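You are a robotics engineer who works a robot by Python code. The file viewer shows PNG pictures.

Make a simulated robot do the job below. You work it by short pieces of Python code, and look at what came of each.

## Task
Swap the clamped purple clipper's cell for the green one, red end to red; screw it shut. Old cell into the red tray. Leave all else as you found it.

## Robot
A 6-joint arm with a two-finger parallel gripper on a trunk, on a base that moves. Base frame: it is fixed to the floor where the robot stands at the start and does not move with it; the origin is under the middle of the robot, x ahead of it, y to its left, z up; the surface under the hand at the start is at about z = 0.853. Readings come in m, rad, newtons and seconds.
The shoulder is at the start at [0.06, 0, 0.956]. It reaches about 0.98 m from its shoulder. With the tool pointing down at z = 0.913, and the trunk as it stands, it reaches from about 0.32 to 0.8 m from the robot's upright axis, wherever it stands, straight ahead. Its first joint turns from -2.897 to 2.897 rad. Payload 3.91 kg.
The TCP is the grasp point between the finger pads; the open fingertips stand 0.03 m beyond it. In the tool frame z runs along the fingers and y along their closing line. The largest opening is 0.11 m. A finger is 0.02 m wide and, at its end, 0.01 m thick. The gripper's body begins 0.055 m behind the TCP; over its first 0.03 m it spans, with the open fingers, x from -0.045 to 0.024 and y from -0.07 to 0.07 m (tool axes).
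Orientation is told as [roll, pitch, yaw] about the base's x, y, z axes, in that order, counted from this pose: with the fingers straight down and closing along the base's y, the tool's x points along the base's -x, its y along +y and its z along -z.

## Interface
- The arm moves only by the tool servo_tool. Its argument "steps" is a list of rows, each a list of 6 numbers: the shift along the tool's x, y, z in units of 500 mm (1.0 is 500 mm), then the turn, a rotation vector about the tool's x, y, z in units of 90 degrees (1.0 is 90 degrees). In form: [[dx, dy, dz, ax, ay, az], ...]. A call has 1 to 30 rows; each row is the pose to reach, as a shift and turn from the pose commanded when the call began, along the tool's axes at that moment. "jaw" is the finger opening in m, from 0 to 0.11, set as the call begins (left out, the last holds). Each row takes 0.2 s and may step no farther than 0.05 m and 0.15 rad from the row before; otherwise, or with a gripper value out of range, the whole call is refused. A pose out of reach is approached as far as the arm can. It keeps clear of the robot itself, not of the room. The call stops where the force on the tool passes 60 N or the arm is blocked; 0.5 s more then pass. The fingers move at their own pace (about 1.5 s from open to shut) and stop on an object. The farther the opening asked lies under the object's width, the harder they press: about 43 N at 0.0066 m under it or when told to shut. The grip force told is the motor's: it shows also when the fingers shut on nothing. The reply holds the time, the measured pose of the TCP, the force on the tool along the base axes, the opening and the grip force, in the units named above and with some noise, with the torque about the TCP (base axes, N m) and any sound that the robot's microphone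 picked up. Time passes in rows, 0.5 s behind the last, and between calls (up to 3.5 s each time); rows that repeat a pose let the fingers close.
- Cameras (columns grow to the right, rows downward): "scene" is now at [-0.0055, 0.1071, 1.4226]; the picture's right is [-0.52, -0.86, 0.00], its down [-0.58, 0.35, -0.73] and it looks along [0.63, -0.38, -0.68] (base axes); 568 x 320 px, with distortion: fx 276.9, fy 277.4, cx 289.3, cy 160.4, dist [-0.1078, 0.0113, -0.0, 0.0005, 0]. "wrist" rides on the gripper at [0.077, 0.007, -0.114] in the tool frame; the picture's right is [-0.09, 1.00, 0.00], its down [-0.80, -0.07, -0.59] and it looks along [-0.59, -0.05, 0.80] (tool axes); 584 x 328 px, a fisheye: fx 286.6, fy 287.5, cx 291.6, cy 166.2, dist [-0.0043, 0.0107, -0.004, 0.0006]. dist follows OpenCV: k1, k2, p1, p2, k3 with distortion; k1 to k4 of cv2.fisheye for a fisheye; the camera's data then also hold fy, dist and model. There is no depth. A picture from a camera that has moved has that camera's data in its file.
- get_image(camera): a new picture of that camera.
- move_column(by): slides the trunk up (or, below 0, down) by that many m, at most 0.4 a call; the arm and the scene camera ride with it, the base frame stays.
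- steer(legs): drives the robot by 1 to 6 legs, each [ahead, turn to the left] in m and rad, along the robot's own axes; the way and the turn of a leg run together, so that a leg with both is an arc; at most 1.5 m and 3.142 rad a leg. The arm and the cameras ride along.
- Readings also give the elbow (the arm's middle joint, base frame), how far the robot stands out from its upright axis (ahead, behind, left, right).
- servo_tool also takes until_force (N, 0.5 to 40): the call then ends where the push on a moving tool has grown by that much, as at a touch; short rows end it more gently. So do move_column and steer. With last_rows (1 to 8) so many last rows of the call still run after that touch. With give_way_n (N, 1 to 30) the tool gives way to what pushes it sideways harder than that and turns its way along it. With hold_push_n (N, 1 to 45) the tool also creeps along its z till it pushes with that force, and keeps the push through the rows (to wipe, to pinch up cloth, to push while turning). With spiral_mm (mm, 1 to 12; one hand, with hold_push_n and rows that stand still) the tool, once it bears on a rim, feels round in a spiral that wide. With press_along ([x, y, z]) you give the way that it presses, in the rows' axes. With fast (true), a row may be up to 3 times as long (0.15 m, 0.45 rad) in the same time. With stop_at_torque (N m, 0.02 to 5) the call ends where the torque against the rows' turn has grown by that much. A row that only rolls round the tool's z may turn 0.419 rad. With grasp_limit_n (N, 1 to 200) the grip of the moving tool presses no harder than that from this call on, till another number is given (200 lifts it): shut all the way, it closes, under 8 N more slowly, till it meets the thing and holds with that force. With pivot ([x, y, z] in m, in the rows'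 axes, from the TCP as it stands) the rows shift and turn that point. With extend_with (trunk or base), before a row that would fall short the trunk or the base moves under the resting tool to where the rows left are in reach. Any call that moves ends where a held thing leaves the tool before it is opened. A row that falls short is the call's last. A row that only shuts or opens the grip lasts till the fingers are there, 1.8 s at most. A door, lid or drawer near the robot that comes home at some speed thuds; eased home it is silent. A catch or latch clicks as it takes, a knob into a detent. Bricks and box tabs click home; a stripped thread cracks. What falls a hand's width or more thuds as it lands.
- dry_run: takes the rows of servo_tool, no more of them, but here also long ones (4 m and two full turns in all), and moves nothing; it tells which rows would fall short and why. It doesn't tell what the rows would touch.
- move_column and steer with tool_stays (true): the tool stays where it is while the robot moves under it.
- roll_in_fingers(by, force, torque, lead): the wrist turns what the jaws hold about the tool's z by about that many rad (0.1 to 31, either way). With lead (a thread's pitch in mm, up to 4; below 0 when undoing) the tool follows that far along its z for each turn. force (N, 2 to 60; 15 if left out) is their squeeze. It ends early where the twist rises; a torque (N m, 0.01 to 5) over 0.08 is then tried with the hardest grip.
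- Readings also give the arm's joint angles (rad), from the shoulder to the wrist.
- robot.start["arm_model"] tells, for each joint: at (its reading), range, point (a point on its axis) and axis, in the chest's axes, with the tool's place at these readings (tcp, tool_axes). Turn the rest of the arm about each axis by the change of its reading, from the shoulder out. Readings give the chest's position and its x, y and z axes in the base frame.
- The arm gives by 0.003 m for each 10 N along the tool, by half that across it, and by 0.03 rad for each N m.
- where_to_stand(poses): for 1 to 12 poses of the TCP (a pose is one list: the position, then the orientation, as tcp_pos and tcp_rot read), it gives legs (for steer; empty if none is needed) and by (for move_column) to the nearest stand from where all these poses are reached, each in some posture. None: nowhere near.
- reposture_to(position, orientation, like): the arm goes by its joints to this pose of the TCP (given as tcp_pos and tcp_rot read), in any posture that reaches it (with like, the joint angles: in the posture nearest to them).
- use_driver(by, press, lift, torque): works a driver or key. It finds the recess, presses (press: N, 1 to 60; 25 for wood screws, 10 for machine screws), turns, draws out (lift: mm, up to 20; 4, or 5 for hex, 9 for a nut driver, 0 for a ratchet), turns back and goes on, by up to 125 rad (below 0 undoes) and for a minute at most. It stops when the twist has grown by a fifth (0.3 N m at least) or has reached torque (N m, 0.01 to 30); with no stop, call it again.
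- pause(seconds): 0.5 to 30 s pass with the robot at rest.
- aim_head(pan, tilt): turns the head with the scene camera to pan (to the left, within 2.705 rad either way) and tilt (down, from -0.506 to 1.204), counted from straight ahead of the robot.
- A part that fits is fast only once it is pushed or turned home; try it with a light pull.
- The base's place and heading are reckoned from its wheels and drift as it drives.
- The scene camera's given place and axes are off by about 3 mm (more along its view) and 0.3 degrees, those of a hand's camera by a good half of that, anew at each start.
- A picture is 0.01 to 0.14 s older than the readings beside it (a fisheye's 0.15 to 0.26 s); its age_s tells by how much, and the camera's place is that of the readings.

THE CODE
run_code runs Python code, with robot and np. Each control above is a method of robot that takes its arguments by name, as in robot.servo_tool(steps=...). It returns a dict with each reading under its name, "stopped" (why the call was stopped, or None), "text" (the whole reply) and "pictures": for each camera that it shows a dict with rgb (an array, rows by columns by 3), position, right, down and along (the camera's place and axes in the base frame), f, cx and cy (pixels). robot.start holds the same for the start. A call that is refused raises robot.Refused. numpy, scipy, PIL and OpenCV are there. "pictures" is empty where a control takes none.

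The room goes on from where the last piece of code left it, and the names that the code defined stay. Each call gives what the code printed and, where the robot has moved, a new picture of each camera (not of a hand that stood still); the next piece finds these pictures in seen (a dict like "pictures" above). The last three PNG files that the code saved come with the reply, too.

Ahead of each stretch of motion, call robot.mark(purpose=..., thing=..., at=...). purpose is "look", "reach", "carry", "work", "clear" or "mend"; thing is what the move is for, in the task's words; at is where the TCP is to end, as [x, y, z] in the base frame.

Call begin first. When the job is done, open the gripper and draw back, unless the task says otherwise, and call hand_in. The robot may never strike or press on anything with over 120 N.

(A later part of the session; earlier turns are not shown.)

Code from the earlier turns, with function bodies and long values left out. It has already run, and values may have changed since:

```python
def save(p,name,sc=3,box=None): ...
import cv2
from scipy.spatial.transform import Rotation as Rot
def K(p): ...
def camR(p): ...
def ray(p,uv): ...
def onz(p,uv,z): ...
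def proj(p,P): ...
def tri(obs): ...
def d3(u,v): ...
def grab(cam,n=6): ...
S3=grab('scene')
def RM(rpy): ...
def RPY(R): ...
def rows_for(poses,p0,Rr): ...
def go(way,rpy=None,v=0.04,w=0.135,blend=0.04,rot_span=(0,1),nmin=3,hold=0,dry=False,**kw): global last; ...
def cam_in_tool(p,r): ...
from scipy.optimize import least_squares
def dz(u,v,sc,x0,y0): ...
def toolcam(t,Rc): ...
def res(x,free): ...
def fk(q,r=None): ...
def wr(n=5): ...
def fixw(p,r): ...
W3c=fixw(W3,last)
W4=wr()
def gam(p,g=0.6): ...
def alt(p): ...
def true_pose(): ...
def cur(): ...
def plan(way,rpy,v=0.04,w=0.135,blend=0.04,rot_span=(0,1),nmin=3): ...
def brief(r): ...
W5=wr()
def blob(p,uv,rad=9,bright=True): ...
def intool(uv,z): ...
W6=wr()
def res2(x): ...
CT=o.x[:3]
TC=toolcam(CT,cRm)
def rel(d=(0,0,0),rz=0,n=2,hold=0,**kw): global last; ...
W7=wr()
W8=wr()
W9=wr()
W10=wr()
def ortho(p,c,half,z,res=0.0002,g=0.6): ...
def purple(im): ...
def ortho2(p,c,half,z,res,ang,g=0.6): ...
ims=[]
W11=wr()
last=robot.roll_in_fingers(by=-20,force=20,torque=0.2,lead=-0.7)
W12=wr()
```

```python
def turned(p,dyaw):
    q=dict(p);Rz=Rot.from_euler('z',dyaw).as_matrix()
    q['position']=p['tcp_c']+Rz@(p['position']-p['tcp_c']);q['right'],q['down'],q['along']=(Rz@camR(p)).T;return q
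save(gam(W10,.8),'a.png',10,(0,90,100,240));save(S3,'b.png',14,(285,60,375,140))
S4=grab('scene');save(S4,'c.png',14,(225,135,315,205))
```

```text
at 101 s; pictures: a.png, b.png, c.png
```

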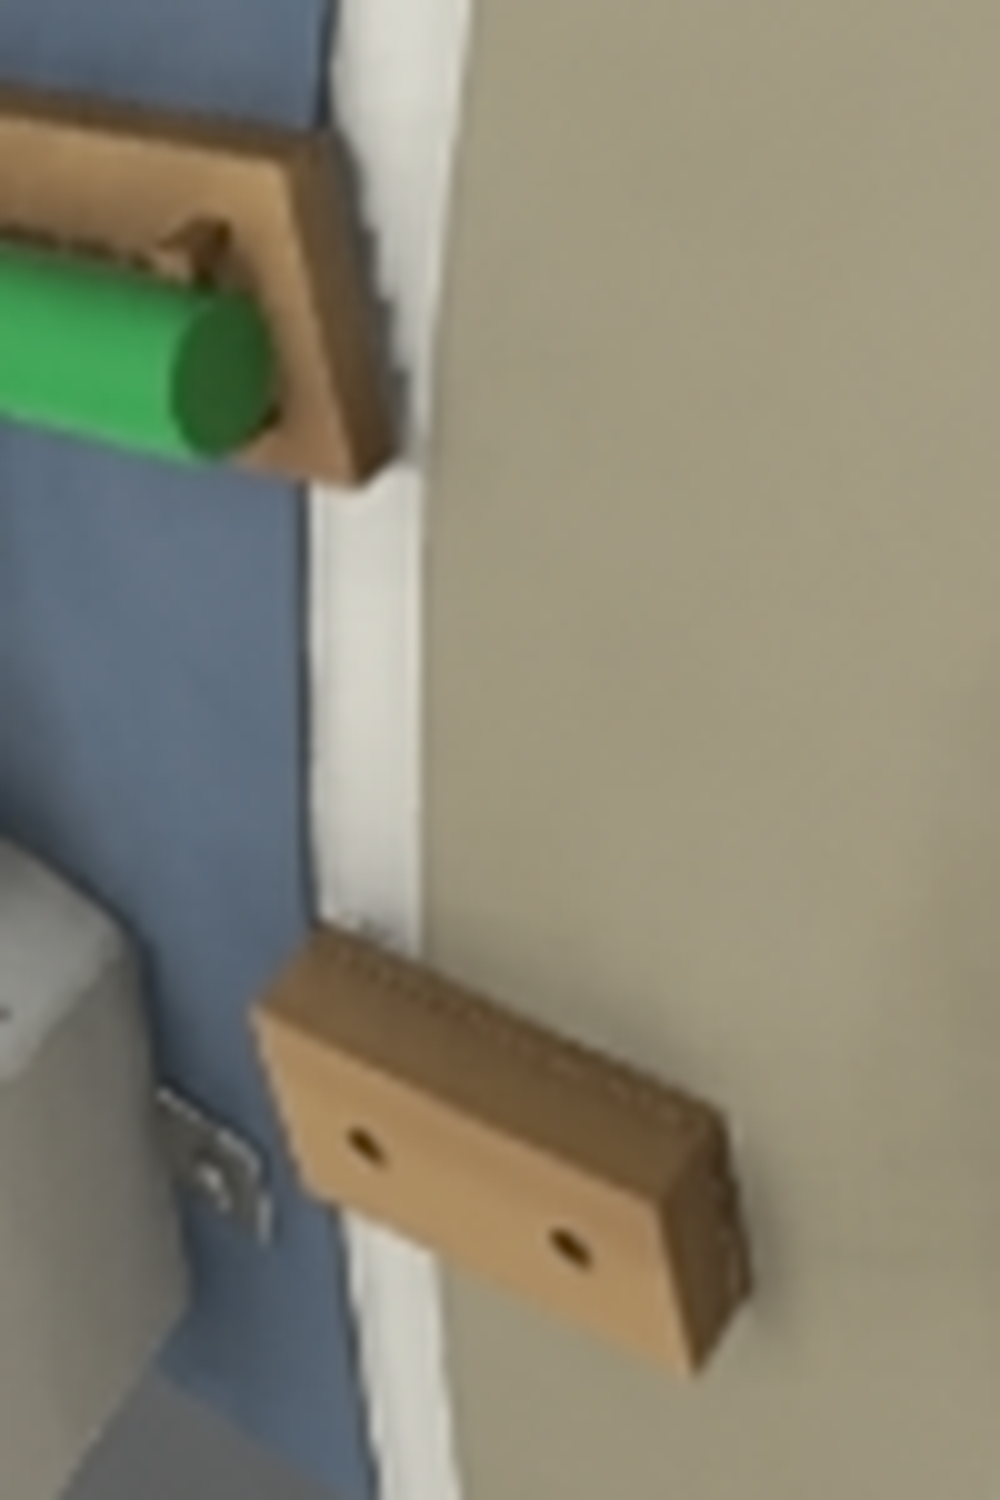

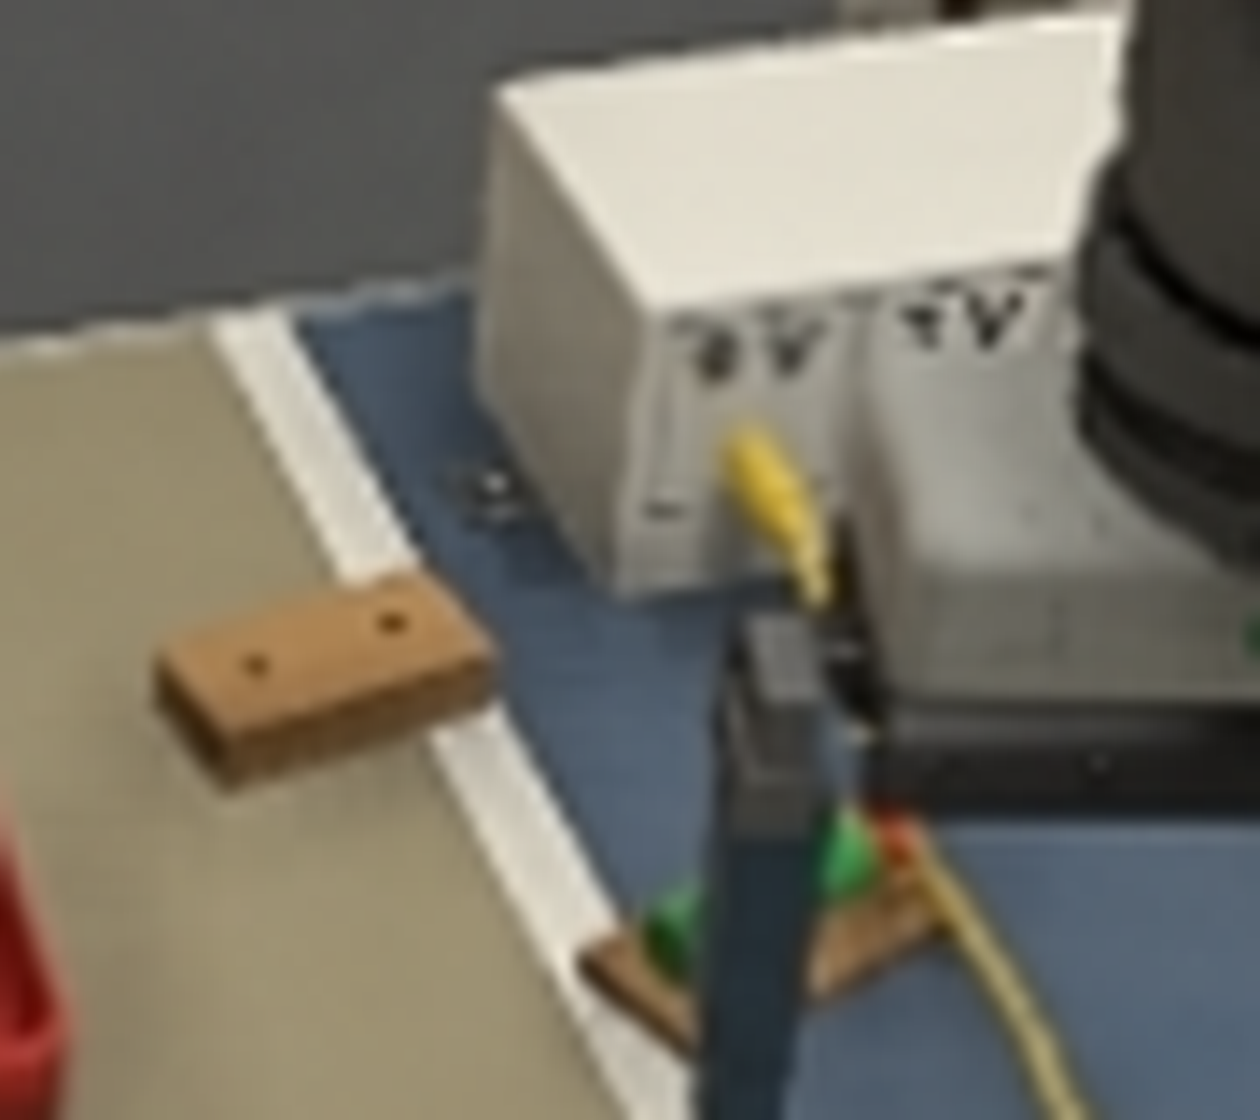

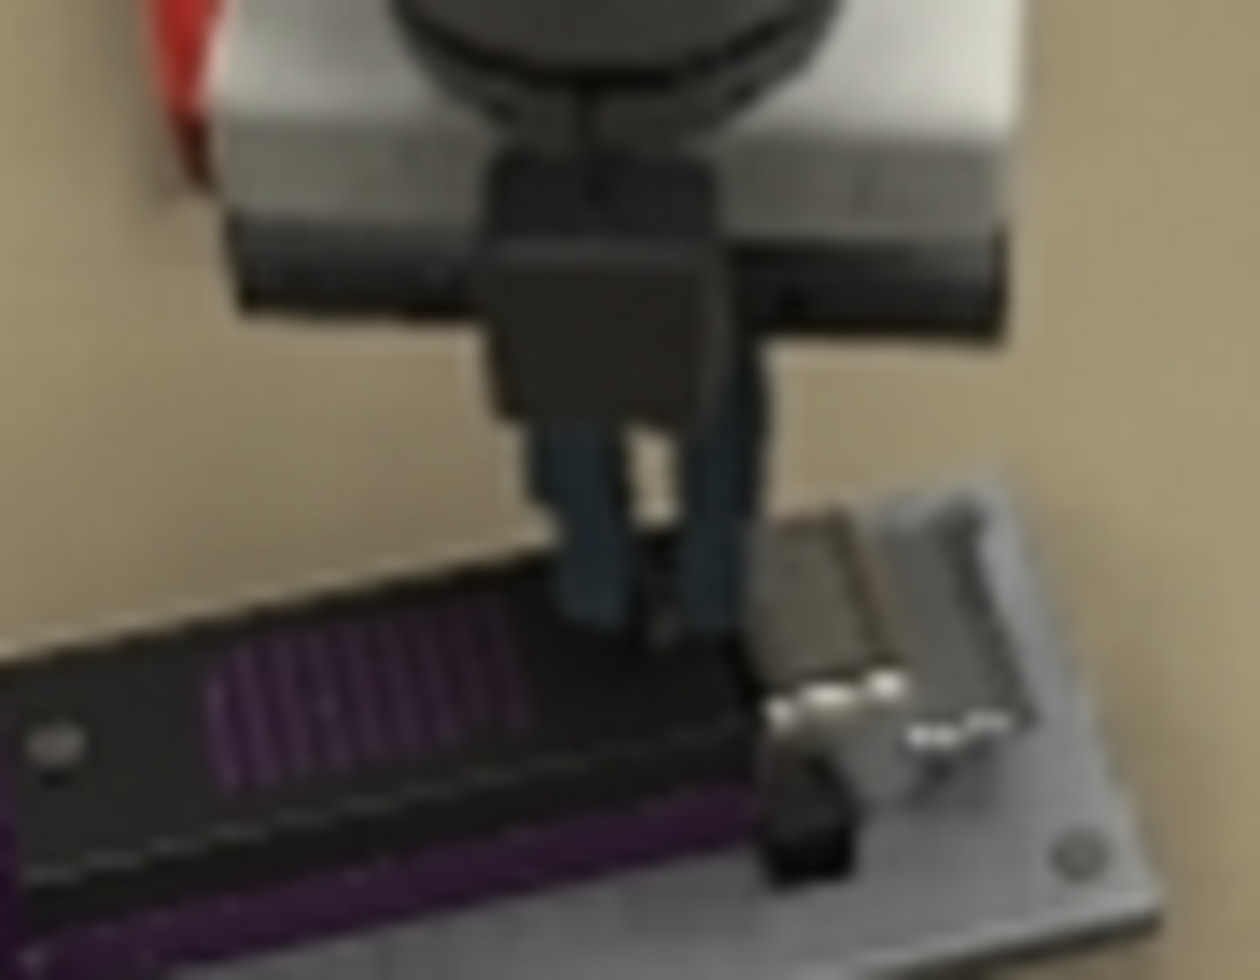

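```python
W10t=turned(W10,-0.017)
H1,e=tri([(W10t,dz(365,1145,10,0,90)),(S3,dz(391,623,14,285,60))]);print(H1,e)
H2,e=tri([(W10t,dz(571,1247,10,0,90)),(S3,dz(256,665,14,285,60))]);print(H2,e)
hb=onz(S3,dz(620,595,14,285,60),.853);print('hub',hb,[ (z,proj(S3,[hb[0],hb[1],z])) for z in (.92,.93,.94)],dz(650,305,14,285,60))
H1=onz(S3,dz(391,623,14,285,60),0.868)
robot.mark(purpose="carry",thing="first screw to the screw block",at=[H1[0],H1[1],0.90])
p,_=cur()
way=[[p[0],p[1],0.995],[0.66,-0.43,0.985],[H1[0],H1[1],0.935]]
go(way,[0,0,0.2],blend=0.028,rot_span=(0.03,1),dry=True)
```

```text
[ 0.7308 -0.4867  0.8781] [array([1.97, 3.18]), array([1.41, 0.53])]
[ 0.7338 -0.4553  0.873 ] [array([2.31, 2.44]), array([1.35, 0.22])]
hub [ 0.7582 -0.5535  0.853 ] [(0.92, array([330.9671,  84.8894])), (0.93, array([331.3042,  82.1758])), (0.94, array([331.6459,  79.4199]))] (330.9642857142857, 81.32142857142857)
23 every row is in reach
at 101 s; pictures: scene, wrist
```

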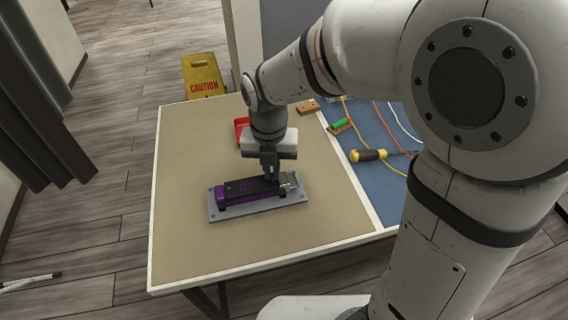

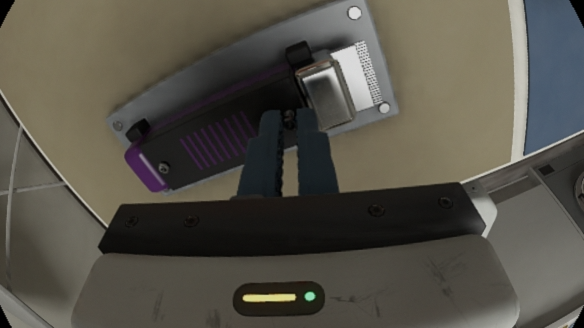

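```python
rel((0,0,0.018),n=3,until_force=6)
W13=wr();save(gam(W13),'a.png',14,(255,70,335,150))
if not last['stopped']:
    p,_=cur()
    go([[p[0],p[1],0.985],[0.66,-0.43,0.98],[H1[0]-.002,H1[1],0.935]],[0,0,0.2],blend=0.03)
    W14=wr();save(gam(W14),'b.png',10,(235,60,375,160))
```

```text
t 102.6 pos [0.4716, -0.2776, 0.9638] rot [-0.002, -0.003, 2.766] F [0.0, -0.3, -0.2] T [0.01, 0.0, -0.02] open 0.0077 grip 30.7 stop None
    joint angles: [-0.511, 0.056, 0.0, 2.133, 0.005, 0.953, -2.581]
    joints allow a turn about the tool's z of: [5.585, -0.349]
    TRUE tcp [ 0.4692 -0.2775  0.9643] rpy [-0.0037 -0.0029  2.7649] tip [ 0.4692 -0.2773  0.9343]
tcp by cam [ 0.4692 -0.2775  0.9643] [-0.0037 -0.0029  2.7649] reading [ 0.4716 -0.2776  0.9638] [-0.002, -0.003, 2.766]
t 107.4 pos [0.7468, -0.4885, 0.9338] rot [0.0, 0.001, 0.2] F [0.0, -0.2, -0.6] T [-0.02, 0.0, 0.02] open 0.0077 grip 30.3 stop None
    joint angles: [-0.115, 0.763, 0.0, 1.124, 0.0, 1.255, -0.408]
    joints allow a turn about the tool's z of: [3.316, -2.443]
    TRUE tcp [ 0.7452 -0.4894  0.9347] rpy [0.0003 0.0006 0.1988] tip [ 0.7452 -0.4894  0.9047]
tcp by cam [ 0.7452 -0.4894  0.9347] [0.0003 0.0006 0.1988] reading [ 0.7468 -0.4885  0.9338] [0.0, 0.001, 0.2]
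at 107 s; pictures: scene, wrist, a.png, b.png
```

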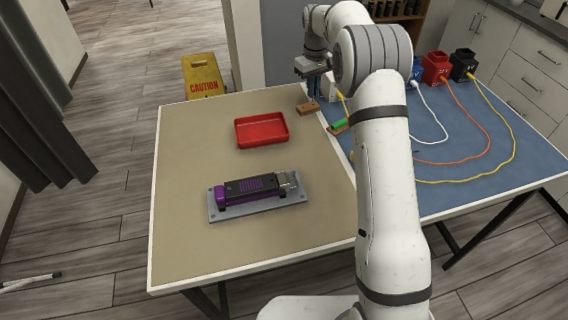

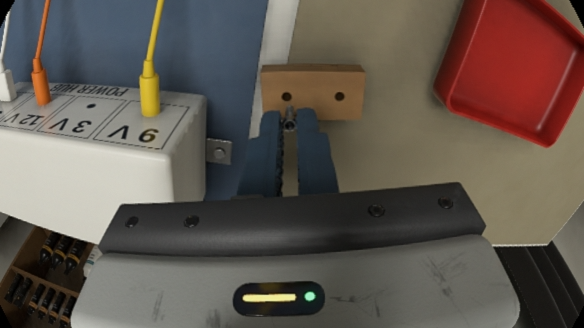

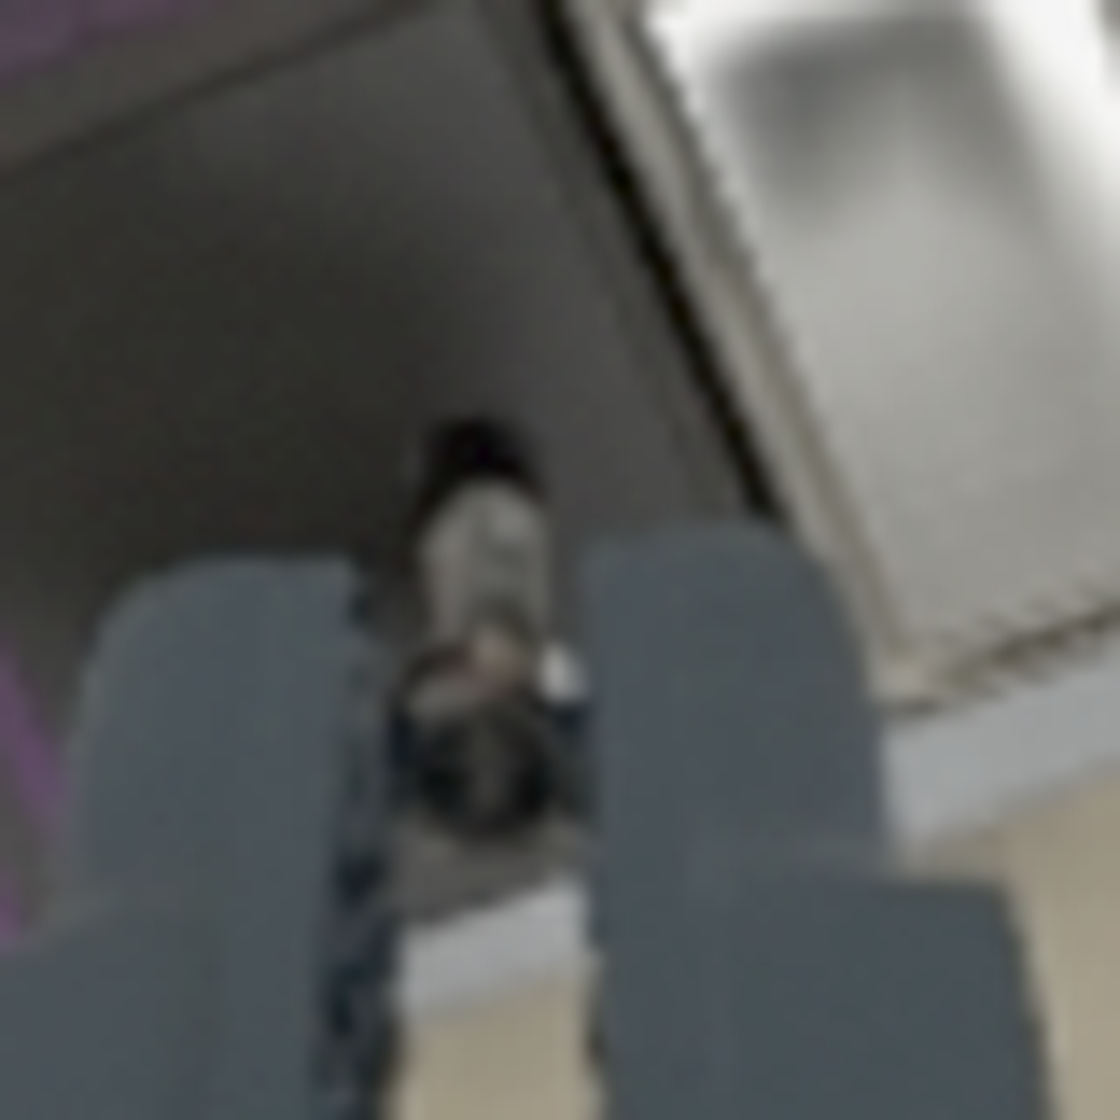

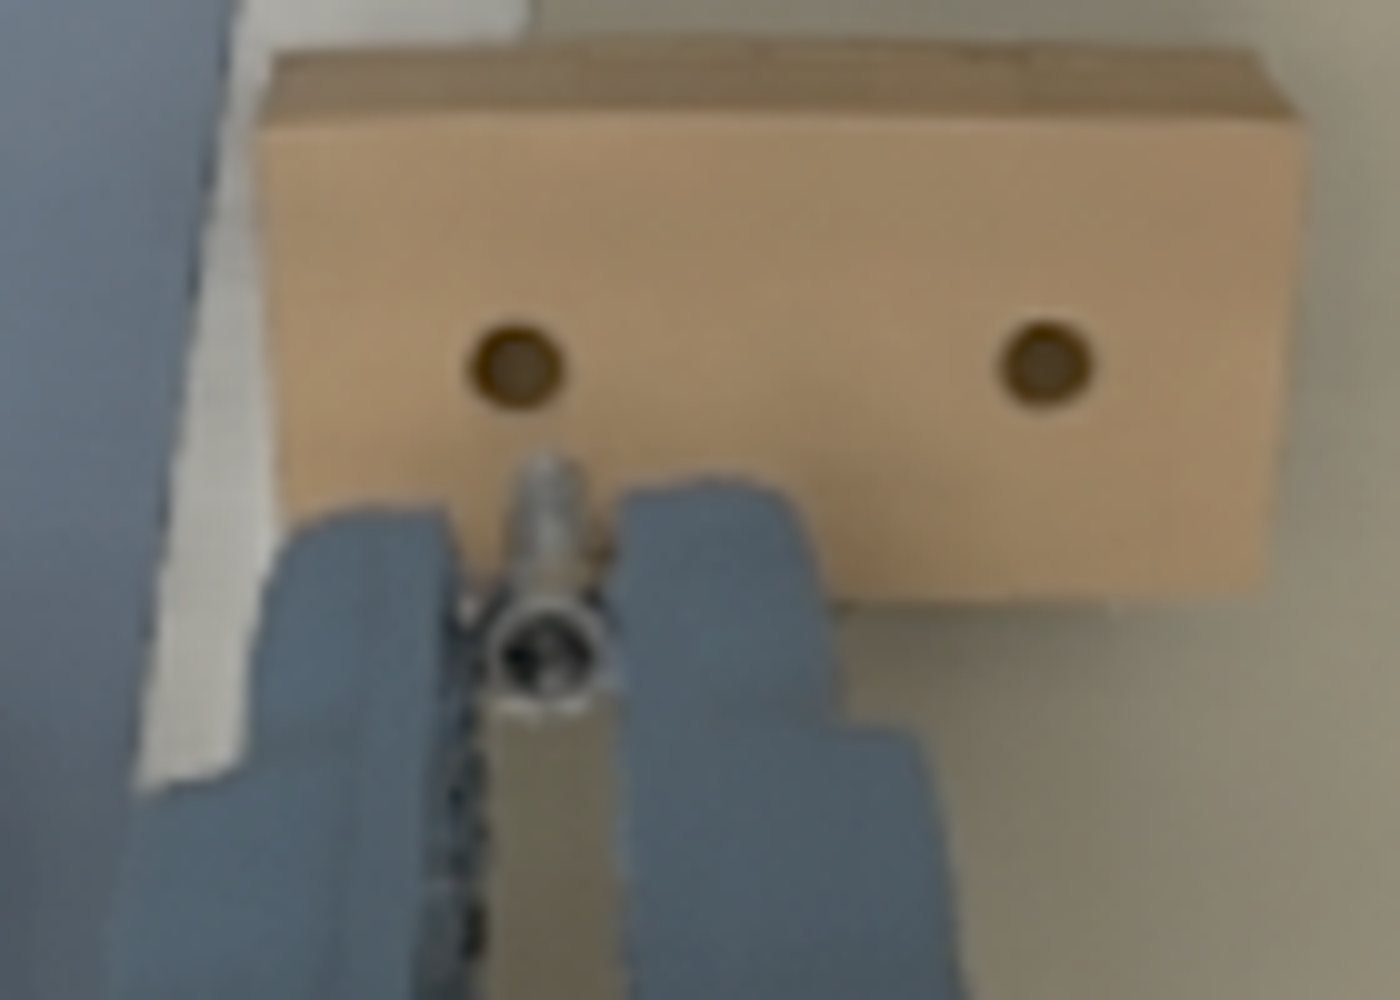

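```python
def q(u,v): return dz(u,v,10,235,60)
def vert_h(p,uvb,uvt,z0):
    b=onz(p,uvb,z0); o=least_squares(lambda z:proj(p,[b[0],b[1],z[0]])-np.array(uvt),[z0+.01]); return b,o.x[0],o.fun
for z0 in (.853,.856):
    print(vert_h(W14,q(275,55),q(255,130),z0),vert_h(W14,q(1253,48),q(1308,125),z0))
for z in (.866,.868,.870,.872):
    a,b=onz(W14,q(518,367),z),onz(W14,q(1046,364),z);print(z,a,b,np.linalg.norm(a-b),np.linalg.norm(onz(W14,q(255,130),z)-onz(W14,q(1308,125),z)),np.linalg.norm(onz(W14,q(472,367),z)-onz(W14,q(565,367),z)))
print(tri([(W14,q(518,367)),(W10t,dz(365,1145,10,0,90))]),tri([(W14,q(1046,364)),(W10t,dz(571,1247,10,0,90))]))
print(tri([(W14,q(518,367)),(S3,dz(391,623,14,285,60))]))
print('head',intool(q(548,655),.0275))
for z in (.042,.044,.046,.048,.05): print('tip edge',intool(q(545,450),z))
```

```text
(array([ 0.727 , -0.5112,  0.853 ]), np.float64(0.8703026861655377), array([-0.4618, -0.1538])) (array([ 0.7177, -0.442 ,  0.853 ]), np.float64(0.8708059649023058), array([ 0.208, -0.156]))
(array([ 0.7261, -0.5109,  0.856 ]), np.float64(0.8730405752609868), array([-0.4618, -0.1538])) (array([ 0.7169, -0.4428,  0.856 ]), np.float64(0.8735362301479676), array([ 0.208, -0.156]))
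0.866 [ 0.7441 -0.4919  0.866 ] [ 0.7393 -0.4554  0.866 ] 0.036800233268699675 0.07115183563966178 0.006438683004579962
0.868 [ 0.7433 -0.4919  0.868 ] [ 0.7386 -0.4558  0.868 ] 0.03640247575915738 0.0703827867932386 0.006369090116460631
0.87 [ 0.7424 -0.492   0.87  ] [ 0.7378 -0.4563  0.87  ] 0.03600471824961515 0.06961373794681545 0.006299497228341299
0.872 [ 0.7416 -0.492   0.872 ] [ 0.737  -0.4567  0.872 ] 0.035606960740072836 0.06884468910039239 0.0062299043402219674
(array([ 0.7399, -0.494 ,  0.8721]), [array([-2.72, -2.58]), array([0.97, 1.66])]) (array([ 0.7355, -0.4586,  0.8721]), [array([-2.24, -2.36]), array([0.76, 1.56])])
(array([ 0.7446, -0.4902,  0.8684]), [array([2.29, 2.21]), array([0.63, 0.26])])
head [0.0007 0.0001 0.0275]
tip edge [0.007  0.0004 0.042 ]
tip edge [0.0061 0.0003 0.044 ]
tip edge [0.0052 0.0002 0.046 ]
tip edge [0.0043 0.0001 0.048 ]
tip edge [ 0.0034 -0.      0.05  ]
at 107 s; pictures: none, as the robot has not moved
```

```python
save(gam(W9,.5),'a.png',14,(265,45,345,115));save(gam(W13,.5),'b.png',14,(235,30,315,100));save(gam(W14,.7),'c.png',28,(272,88,308,136))
```

```text
at 107 s; pictures: a.png, b.png, c.png
```

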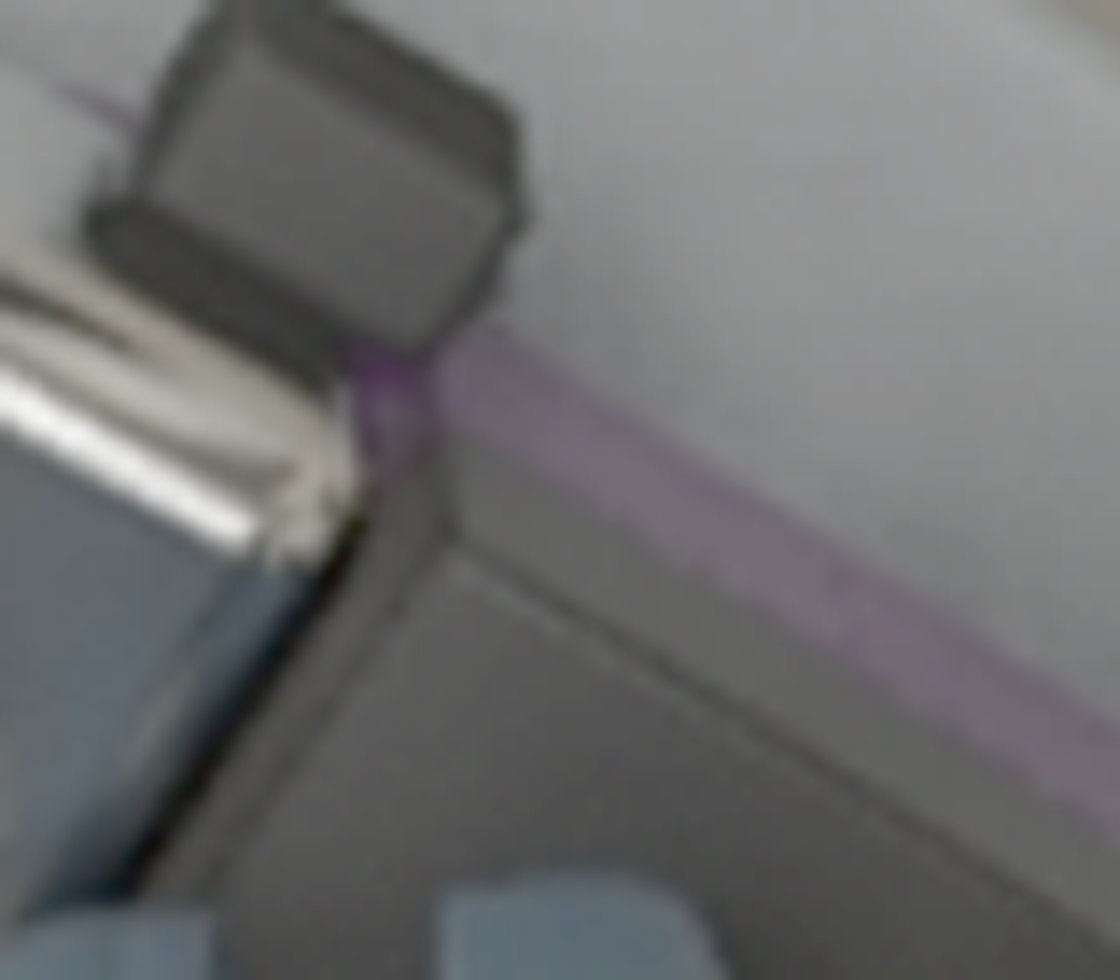

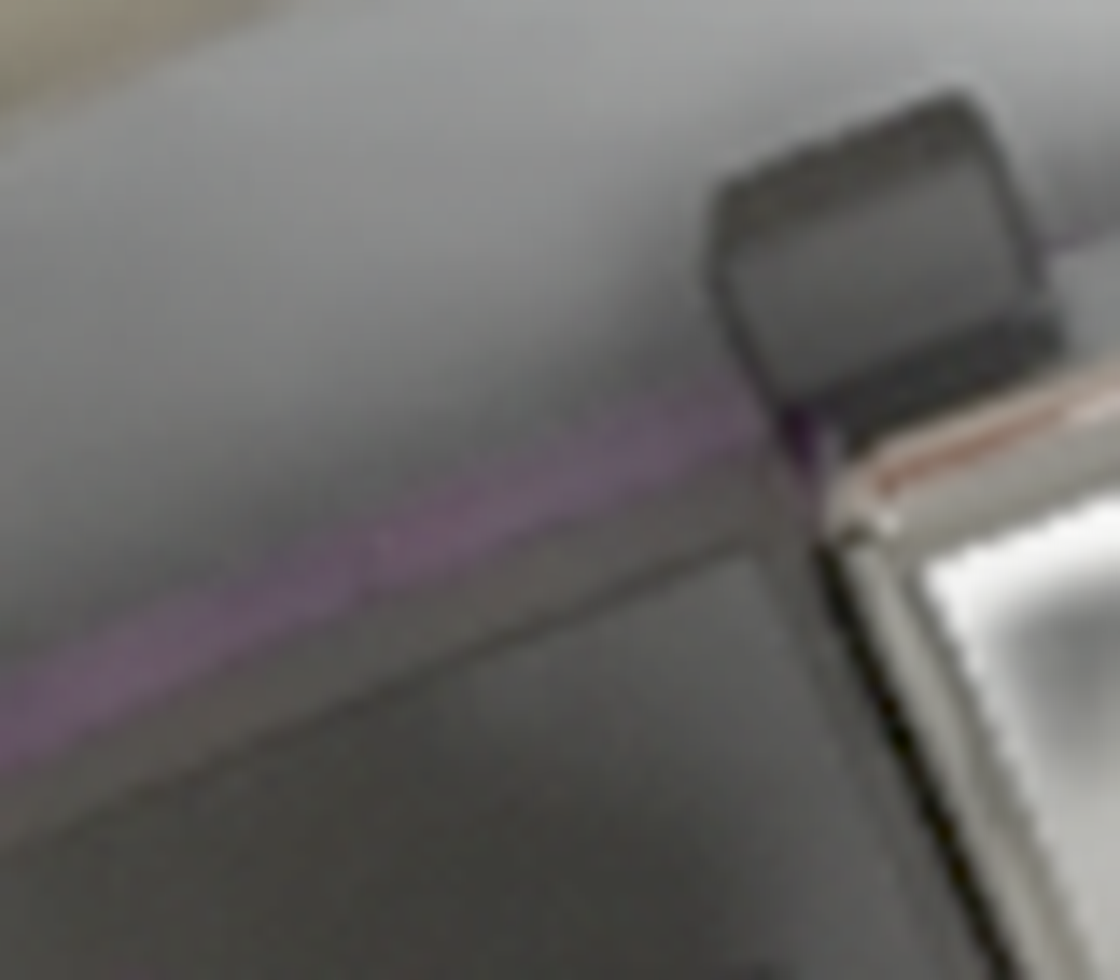

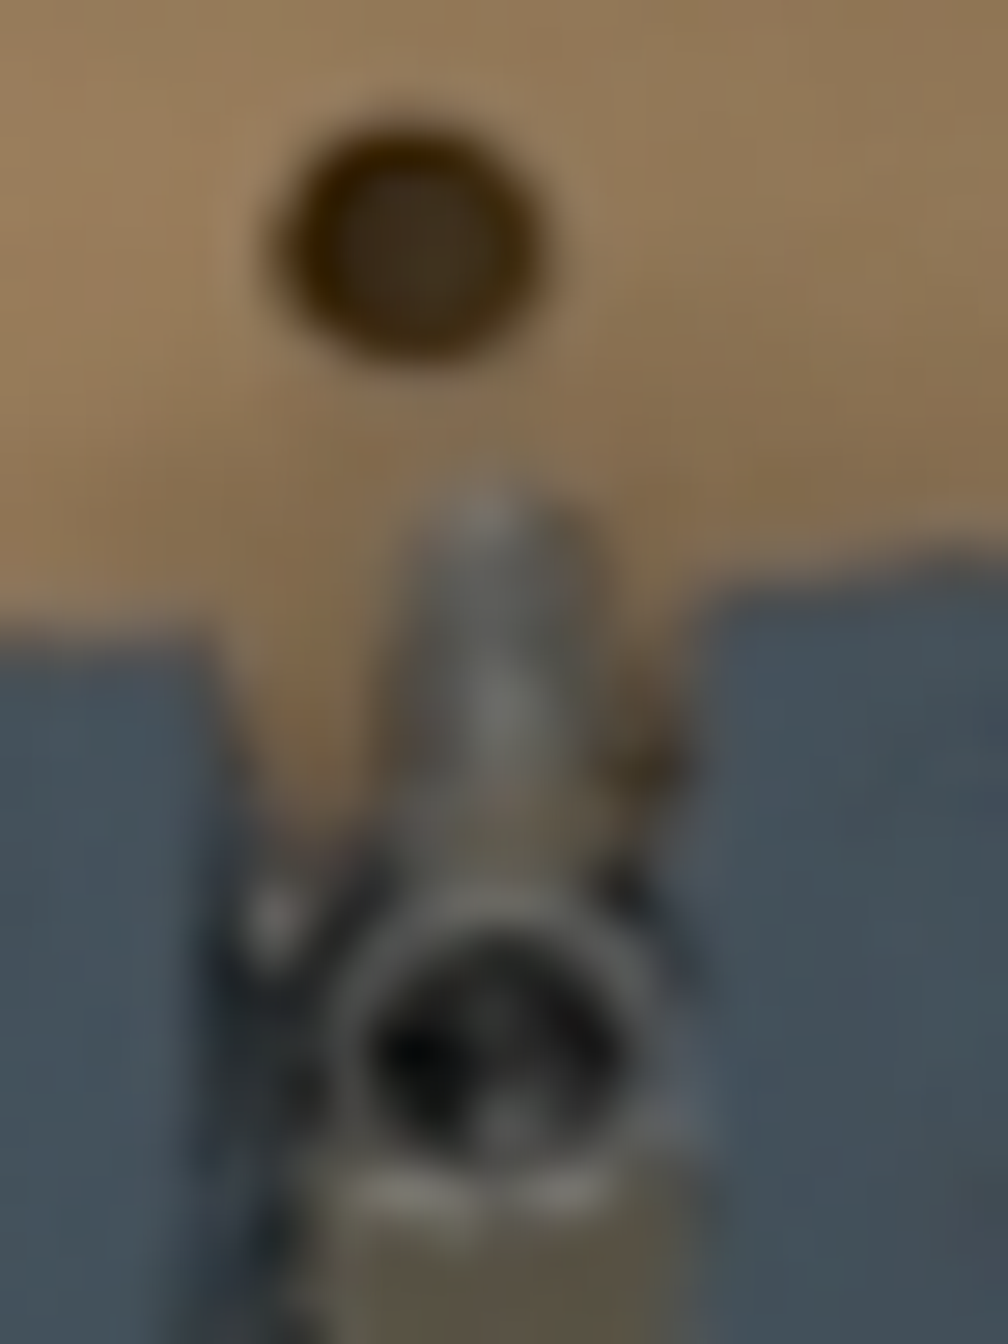

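```python
print(vert_h(W9,dz(453,540,14,265,45),dz(437,405,14,265,45),.9025))
print(vert_h(W13,dz(757,545,14,235,30),dz(758,440,14,235,30),.9025))
def q(u,v): return dz(u,v,28,272,88)
print(intool(q(385,640),.045),intool(q(610,620),.045),intool(q(310,1060),.0275),intool(q(700,1040),.0275))
print('cover hole',onz(W13,dz(422,465,14,255,70),.903),onz(W13,dz(535,460,14,255,70),.903),onz(W13,dz(478,417,14,255,70),.903))
print('corner',onz(W13,dz(757,545,14,235,30),.9025),onz(W9,dz(453,540,14,265,45),.9025))
for z in (.044,.046,.048,.05): print('tip edge',intool(q(497,470),z))
print('head far edge',intool(q(505,1230),.0275))
```

```text
(array([ 0.4458, -0.2856,  0.9025]), np.float64(0.8858182290782547), array([ 0.7047, -0.0322]))
(array([ 0.4906, -0.2872,  0.9025]), np.float64(0.8845500414093301), array([0.2639, 0.0119]))
[ 0.0019 -0.0025  0.045 ] [0.0019 0.0025 0.045 ] [ 0.0009 -0.0038  0.0275] [0.0006 0.0042 0.0275]
cover hole [ 0.4703 -0.274   0.903 ] [ 0.4681 -0.279   0.903 ] [ 0.4713 -0.2776  0.903 ]
corner [ 0.4906 -0.2872  0.9025] [ 0.4458 -0.2856  0.9025]
tip edge [0.0062 0.0004 0.044 ]
tip edge [0.0053 0.0003 0.046 ]
tip edge [0.0044 0.0002 0.048 ]
tip edge [0.0036 0.0001 0.05  ]
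head far edge [-0.0034 -0.0002  0.0275]
at 107 s; pictures: none, as the robot has not moved
```

```python
H1=onz(W14,dz(518,367,10,235,60),.870);H2=onz(W14,dz(1046,364,10,235,60),.870)
tipT=np.array([0.0009,0.0001,0.0505])
Rr=RM([0,0,0.2])
go(H1+[0,0,0.003]-Rr@tipT,[0,0,0.2],v=0.005)
W15=wr();save(gam(W15,.7),'a.png',14,(260,70,370,140))
print(proj(TC,tipT+[0,0,.003]),proj(W15,H1),proj(W15,H2))
def darkblob(p,uv,rad=7):
    u,v=int(round(uv[0])),int(round(uv[1]))
    for it in range(2):
        g=p['rgb'][v-rad:v+rad+1,u-rad:u+rad+1,0].astype(float)
        w=np.clip(((g.min()+np.percentile(g,80))/2-g)/30+.5,0,1);yy,xx=np.mgrid[-rad:rad+1,-rad:rad+1]
        c=(u+(w*xx).sum()/w.sum(),v+(w*yy).sum()/w.sum());u,v=int(round(c[0])),int(round(c[1]))
    return np.array(c)
b=darkblob(W15,proj(W15,H2));print(b,onz(W15,b,.87)-H2,darkblob(W14,proj(W14,H2))-proj(W14,H2))
```

```text
t 108.4 pos [0.745, -0.49, 0.9226] rot [0.0, 0.001, 0.202] F [0.0, -0.1, -0.3] T [0.03, 0.01, 0.03] open 0.0077 grip 30.8 stop None
    joint angles: [-0.112, 0.764, 0.0, 1.15, 0.0, 1.225, -0.414]
    joints allow a turn about the tool's z of: [3.316, -2.443]
    TRUE tcp [ 0.7423 -0.4908  0.9239] rpy [-0.0009 -0.0005  0.2013] tip [ 0.7423 -0.4908  0.8939]
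tcp by cam [ 0.7423 -0.4908  0.9239] [-0.0009 -0.0005  0.2013] reading [ 0.745  -0.49    0.9226] [0.0, 0.001, 0.202]
[289.6159 105.8187] [287.7503 106.7391] [342.7845 106.5579]
[344.1352 103.885 ] [-0.002   0.0005  0.    ] [-0.0645  0.0355]
at 108 s; pictures: scene, wrist, a.png
```

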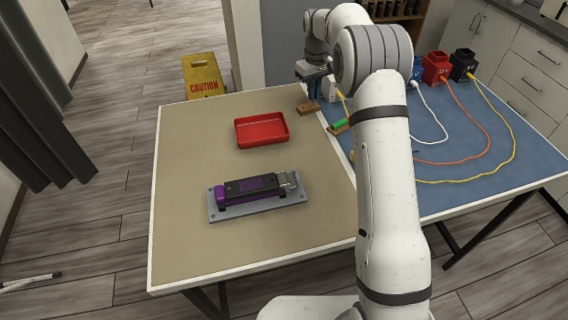

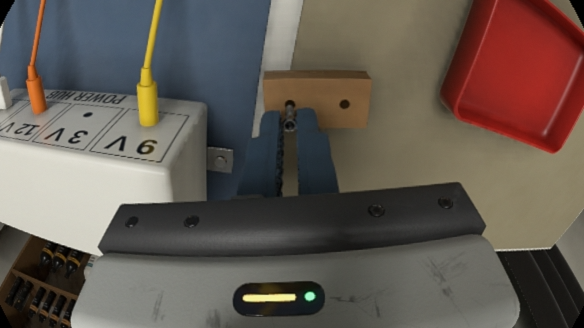

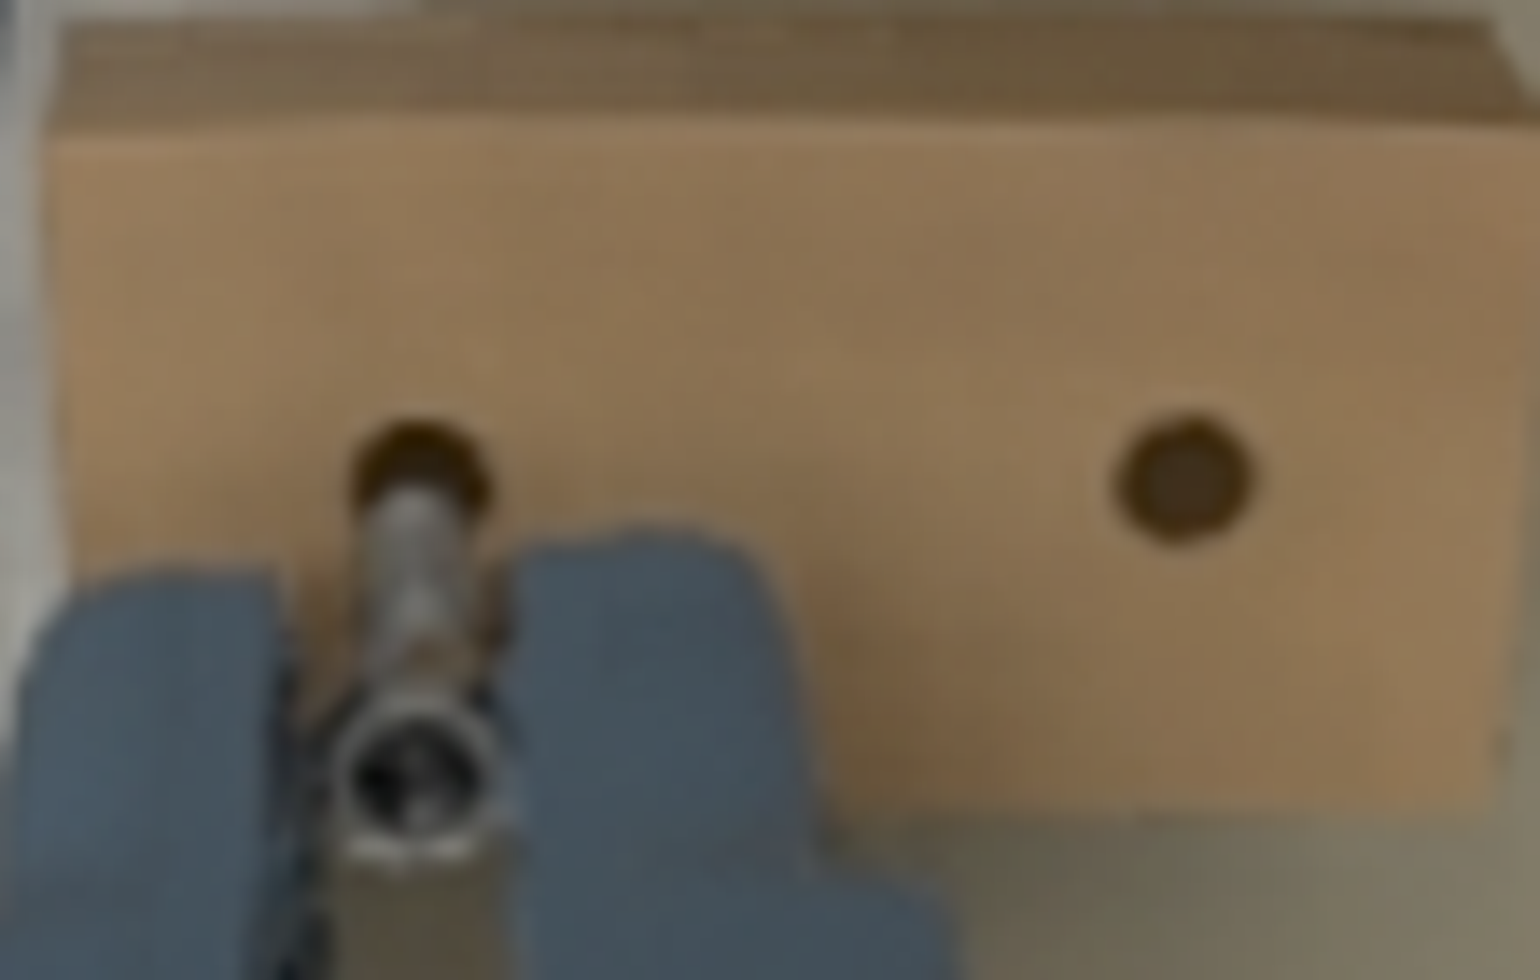

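```python
def path_rel(ds,step=0.0015,**kw):
    "polyline of base-axis shifts from the commanded pose"
    global last
    p0,Rr=cur(); pts=[np.zeros(3)]+[np.array(d,float) for d in ds]; rows=[]
    for a,b in zip(pts[:-1],pts[1:]):
        n=max(1,int(np.ceil(np.linalg.norm(b-a)/step-1e-6)))
        rows+=[list(np.r_[Rr.T@(a+(b-a)*k/n)/.5,0,0,0]) for k in range(1,n+1)]
    last=robot.servo_tool(steps=rows,**kw);brief(last);return last
path_rel([(-.0008,-.00015,-.0012),(-.0008,-.00015,-.022)],until_force=2.5)
W16=wr();save(gam(W16,.7),'a.png',14,(260,70,380,150))
```

```text
t 111.5 pos [0.7434, -0.4906, 0.9085] rot [0.0, 0.001, 0.202] F [-0.7, 0.0, 2.1] T [0.02, 0.0, 0.0] open 0.0077 grip 30.4 stop stopped in row 13: the force on the tool changed by as much as was asked; the commanded pose now lies on the row's line, as far along as the tool got
    joint angles: [-0.11, 0.773, 0.0, 1.178, 0.0, 1.19, -0.415]
    joints allow a turn about the tool's z of: [3.316, -2.443]
    stopped in row 13: the force on the tool changed by as much as was asked; the commanded pose now lies on the row's line, as far along as the tool got
    TRUE tcp [ 0.7419 -0.49    0.9088] rpy [-0.0002 -0.0004  0.2001] tip [ 0.7419 -0.49    0.8788]
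tcp by cam [ 0.7419 -0.49    0.9088] [-0.0002 -0.0004  0.2001] reading [ 0.7434 -0.4906  0.9085] [0.0, 0.001, 0.202]
at 111 s; pictures: scene, wrist, a.png
```

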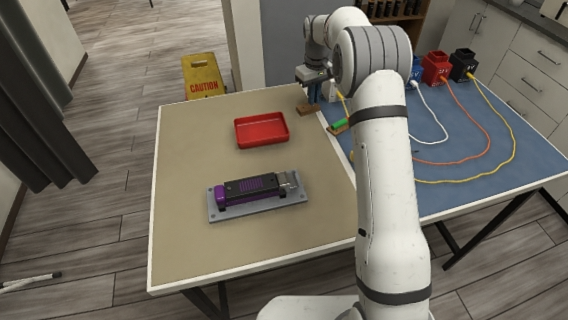

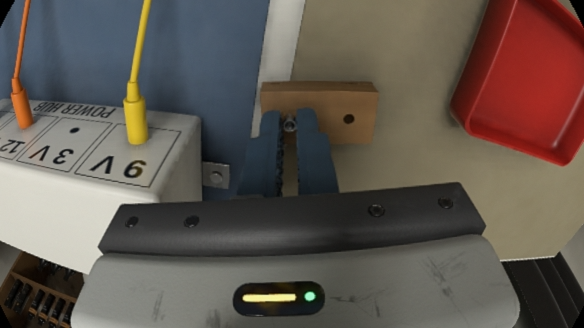

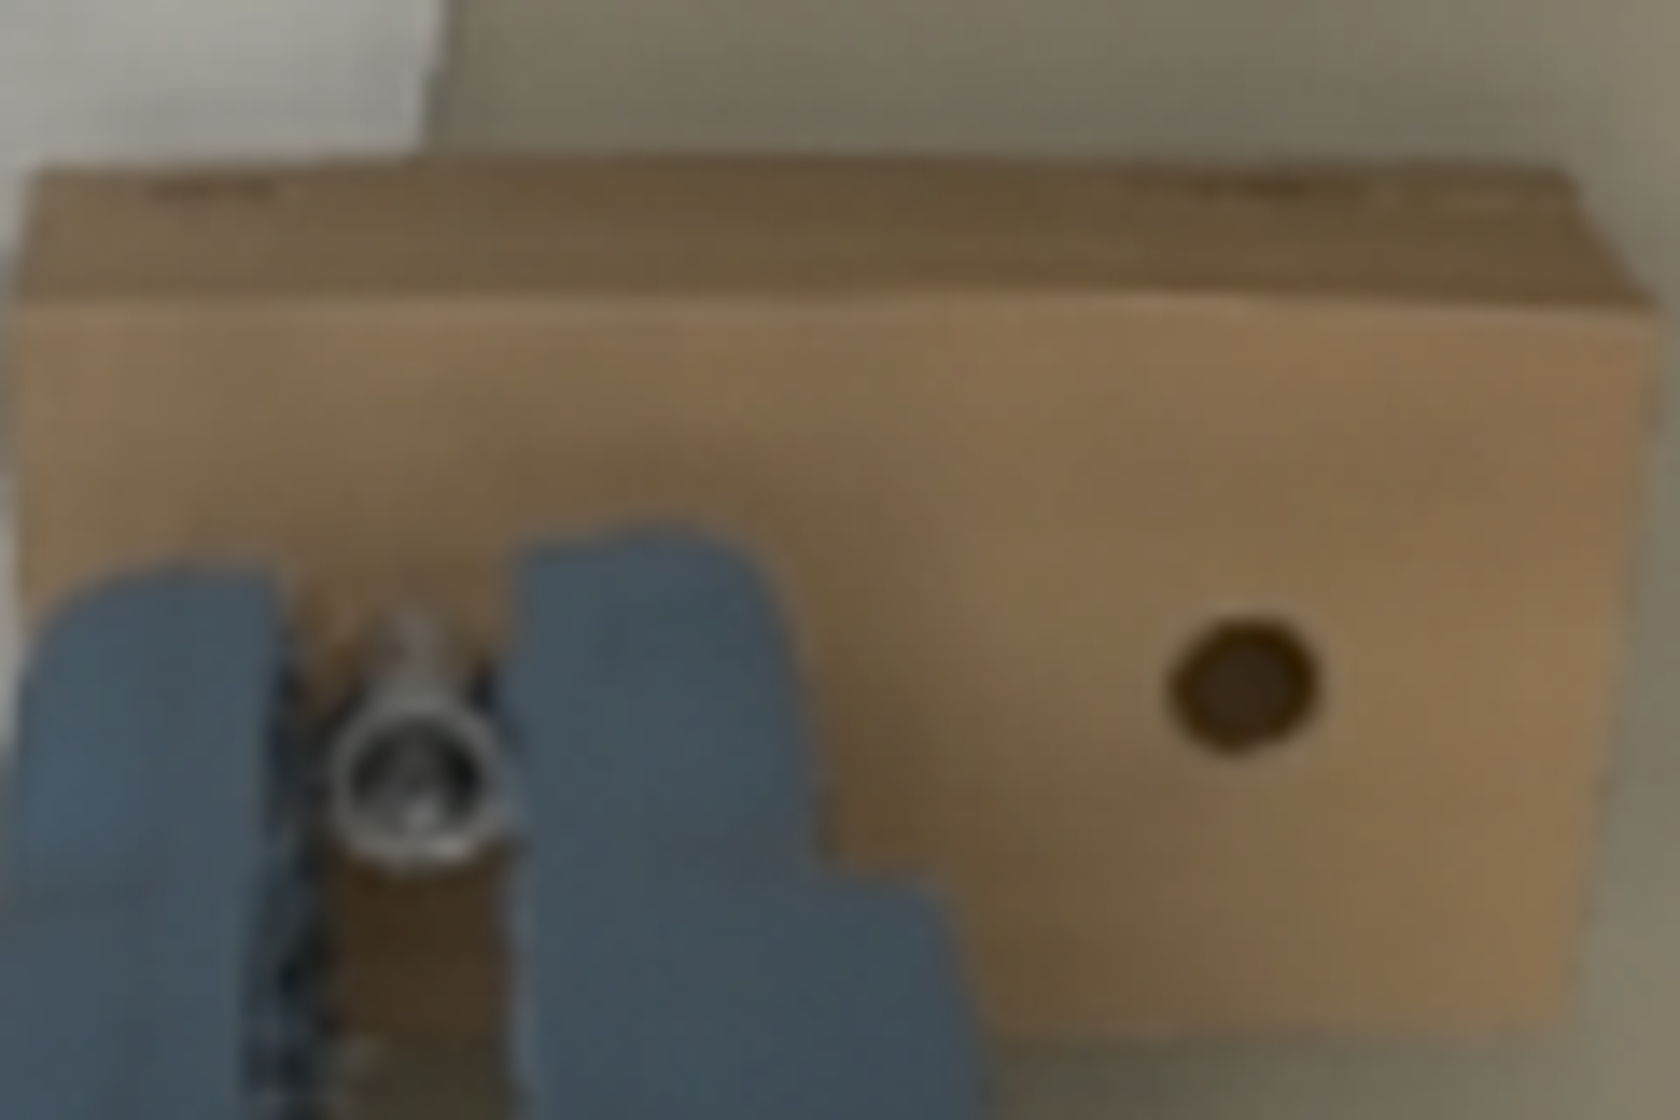

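```python
robot.mark(purpose="clear",thing="first screw in the block",at=[0.742,-0.49,0.93])
rel(n=1,jaw=0.016)
W17=wr();save(gam(W17,.7),'a.png',14,(255,80,335,160))
P17=(W17['tcp_c']+W16['tcp_c'])/2
SA=np.array([0.4693,-0.2766,0.906]);SB=SA+[0.0070,0.1008,0]
robot.mark(purpose="reach",thing="second screw of the clipper's cover",at=[SB[0],SB[1],0.9335])
p,_=cur()
go([[p[0],p[1],0.97],[SB[0]+.01,SB[1]-.01,0.985],[SB[0],SB[1],0.941]],[0,0,0.0],blend=0.045)
W18=wr();save(gam(W18),'b.png',14,(255,80,335,160))
```

```text
t 112.0 pos [0.7437, -0.4917, 0.9083] rot [0.0, 0.001, 0.202] F [-0.8, 0.3, -0.1] T [0.05, -0.04, -0.01] open 0.0158 grip 0.0 stop None
    mean force: [0.0, -0.05, 0.71]
    joint angles: [-0.11, 0.777, 0.0, 1.171, 0.0, 1.194, -0.415]
    joints allow a turn about the tool's z of: [3.316, -2.443]
    TRUE tcp [ 0.7426 -0.4906  0.9079] rpy [ 0.0007 -0.0004  0.2006] tip [ 0.7426 -0.4906  0.8779]
tcp by cam [ 0.7426 -0.4906  0.9079] [ 0.0007 -0.0004  0.2006] reading [ 0.7437 -0.4917  0.9083] [0.0, 0.001, 0.202]
t 115.6 pos [0.4764, -0.1729, 0.9407] rot [0.002, -0.005, 0.001] F [1.0, 0.1, 0.4] T [0.0, 0.01, 0.01] open 0.0158 grip 0.2 stop None
    joint angles: [-0.754, 0.168, 0.0, 2.065, 0.0, 0.906, 0.429]
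    joints allow a turn about the tool's z of: [2.443, -3.316]
    TRUE tcp [ 0.4744 -0.1743  0.9411] rpy [ 0.0016 -0.0037 -0.0003] tip [ 0.4745 -0.1743  0.9111]
tcp by cam [ 0.4744 -0.1743  0.9411] [ 0.0016 -0.0037 -0.0003] reading [ 0.4764 -0.1729  0.9407] [0.002, -0.005, 0.001]
at 116 s; pictures: scene, wrist, a.png, b.png
```

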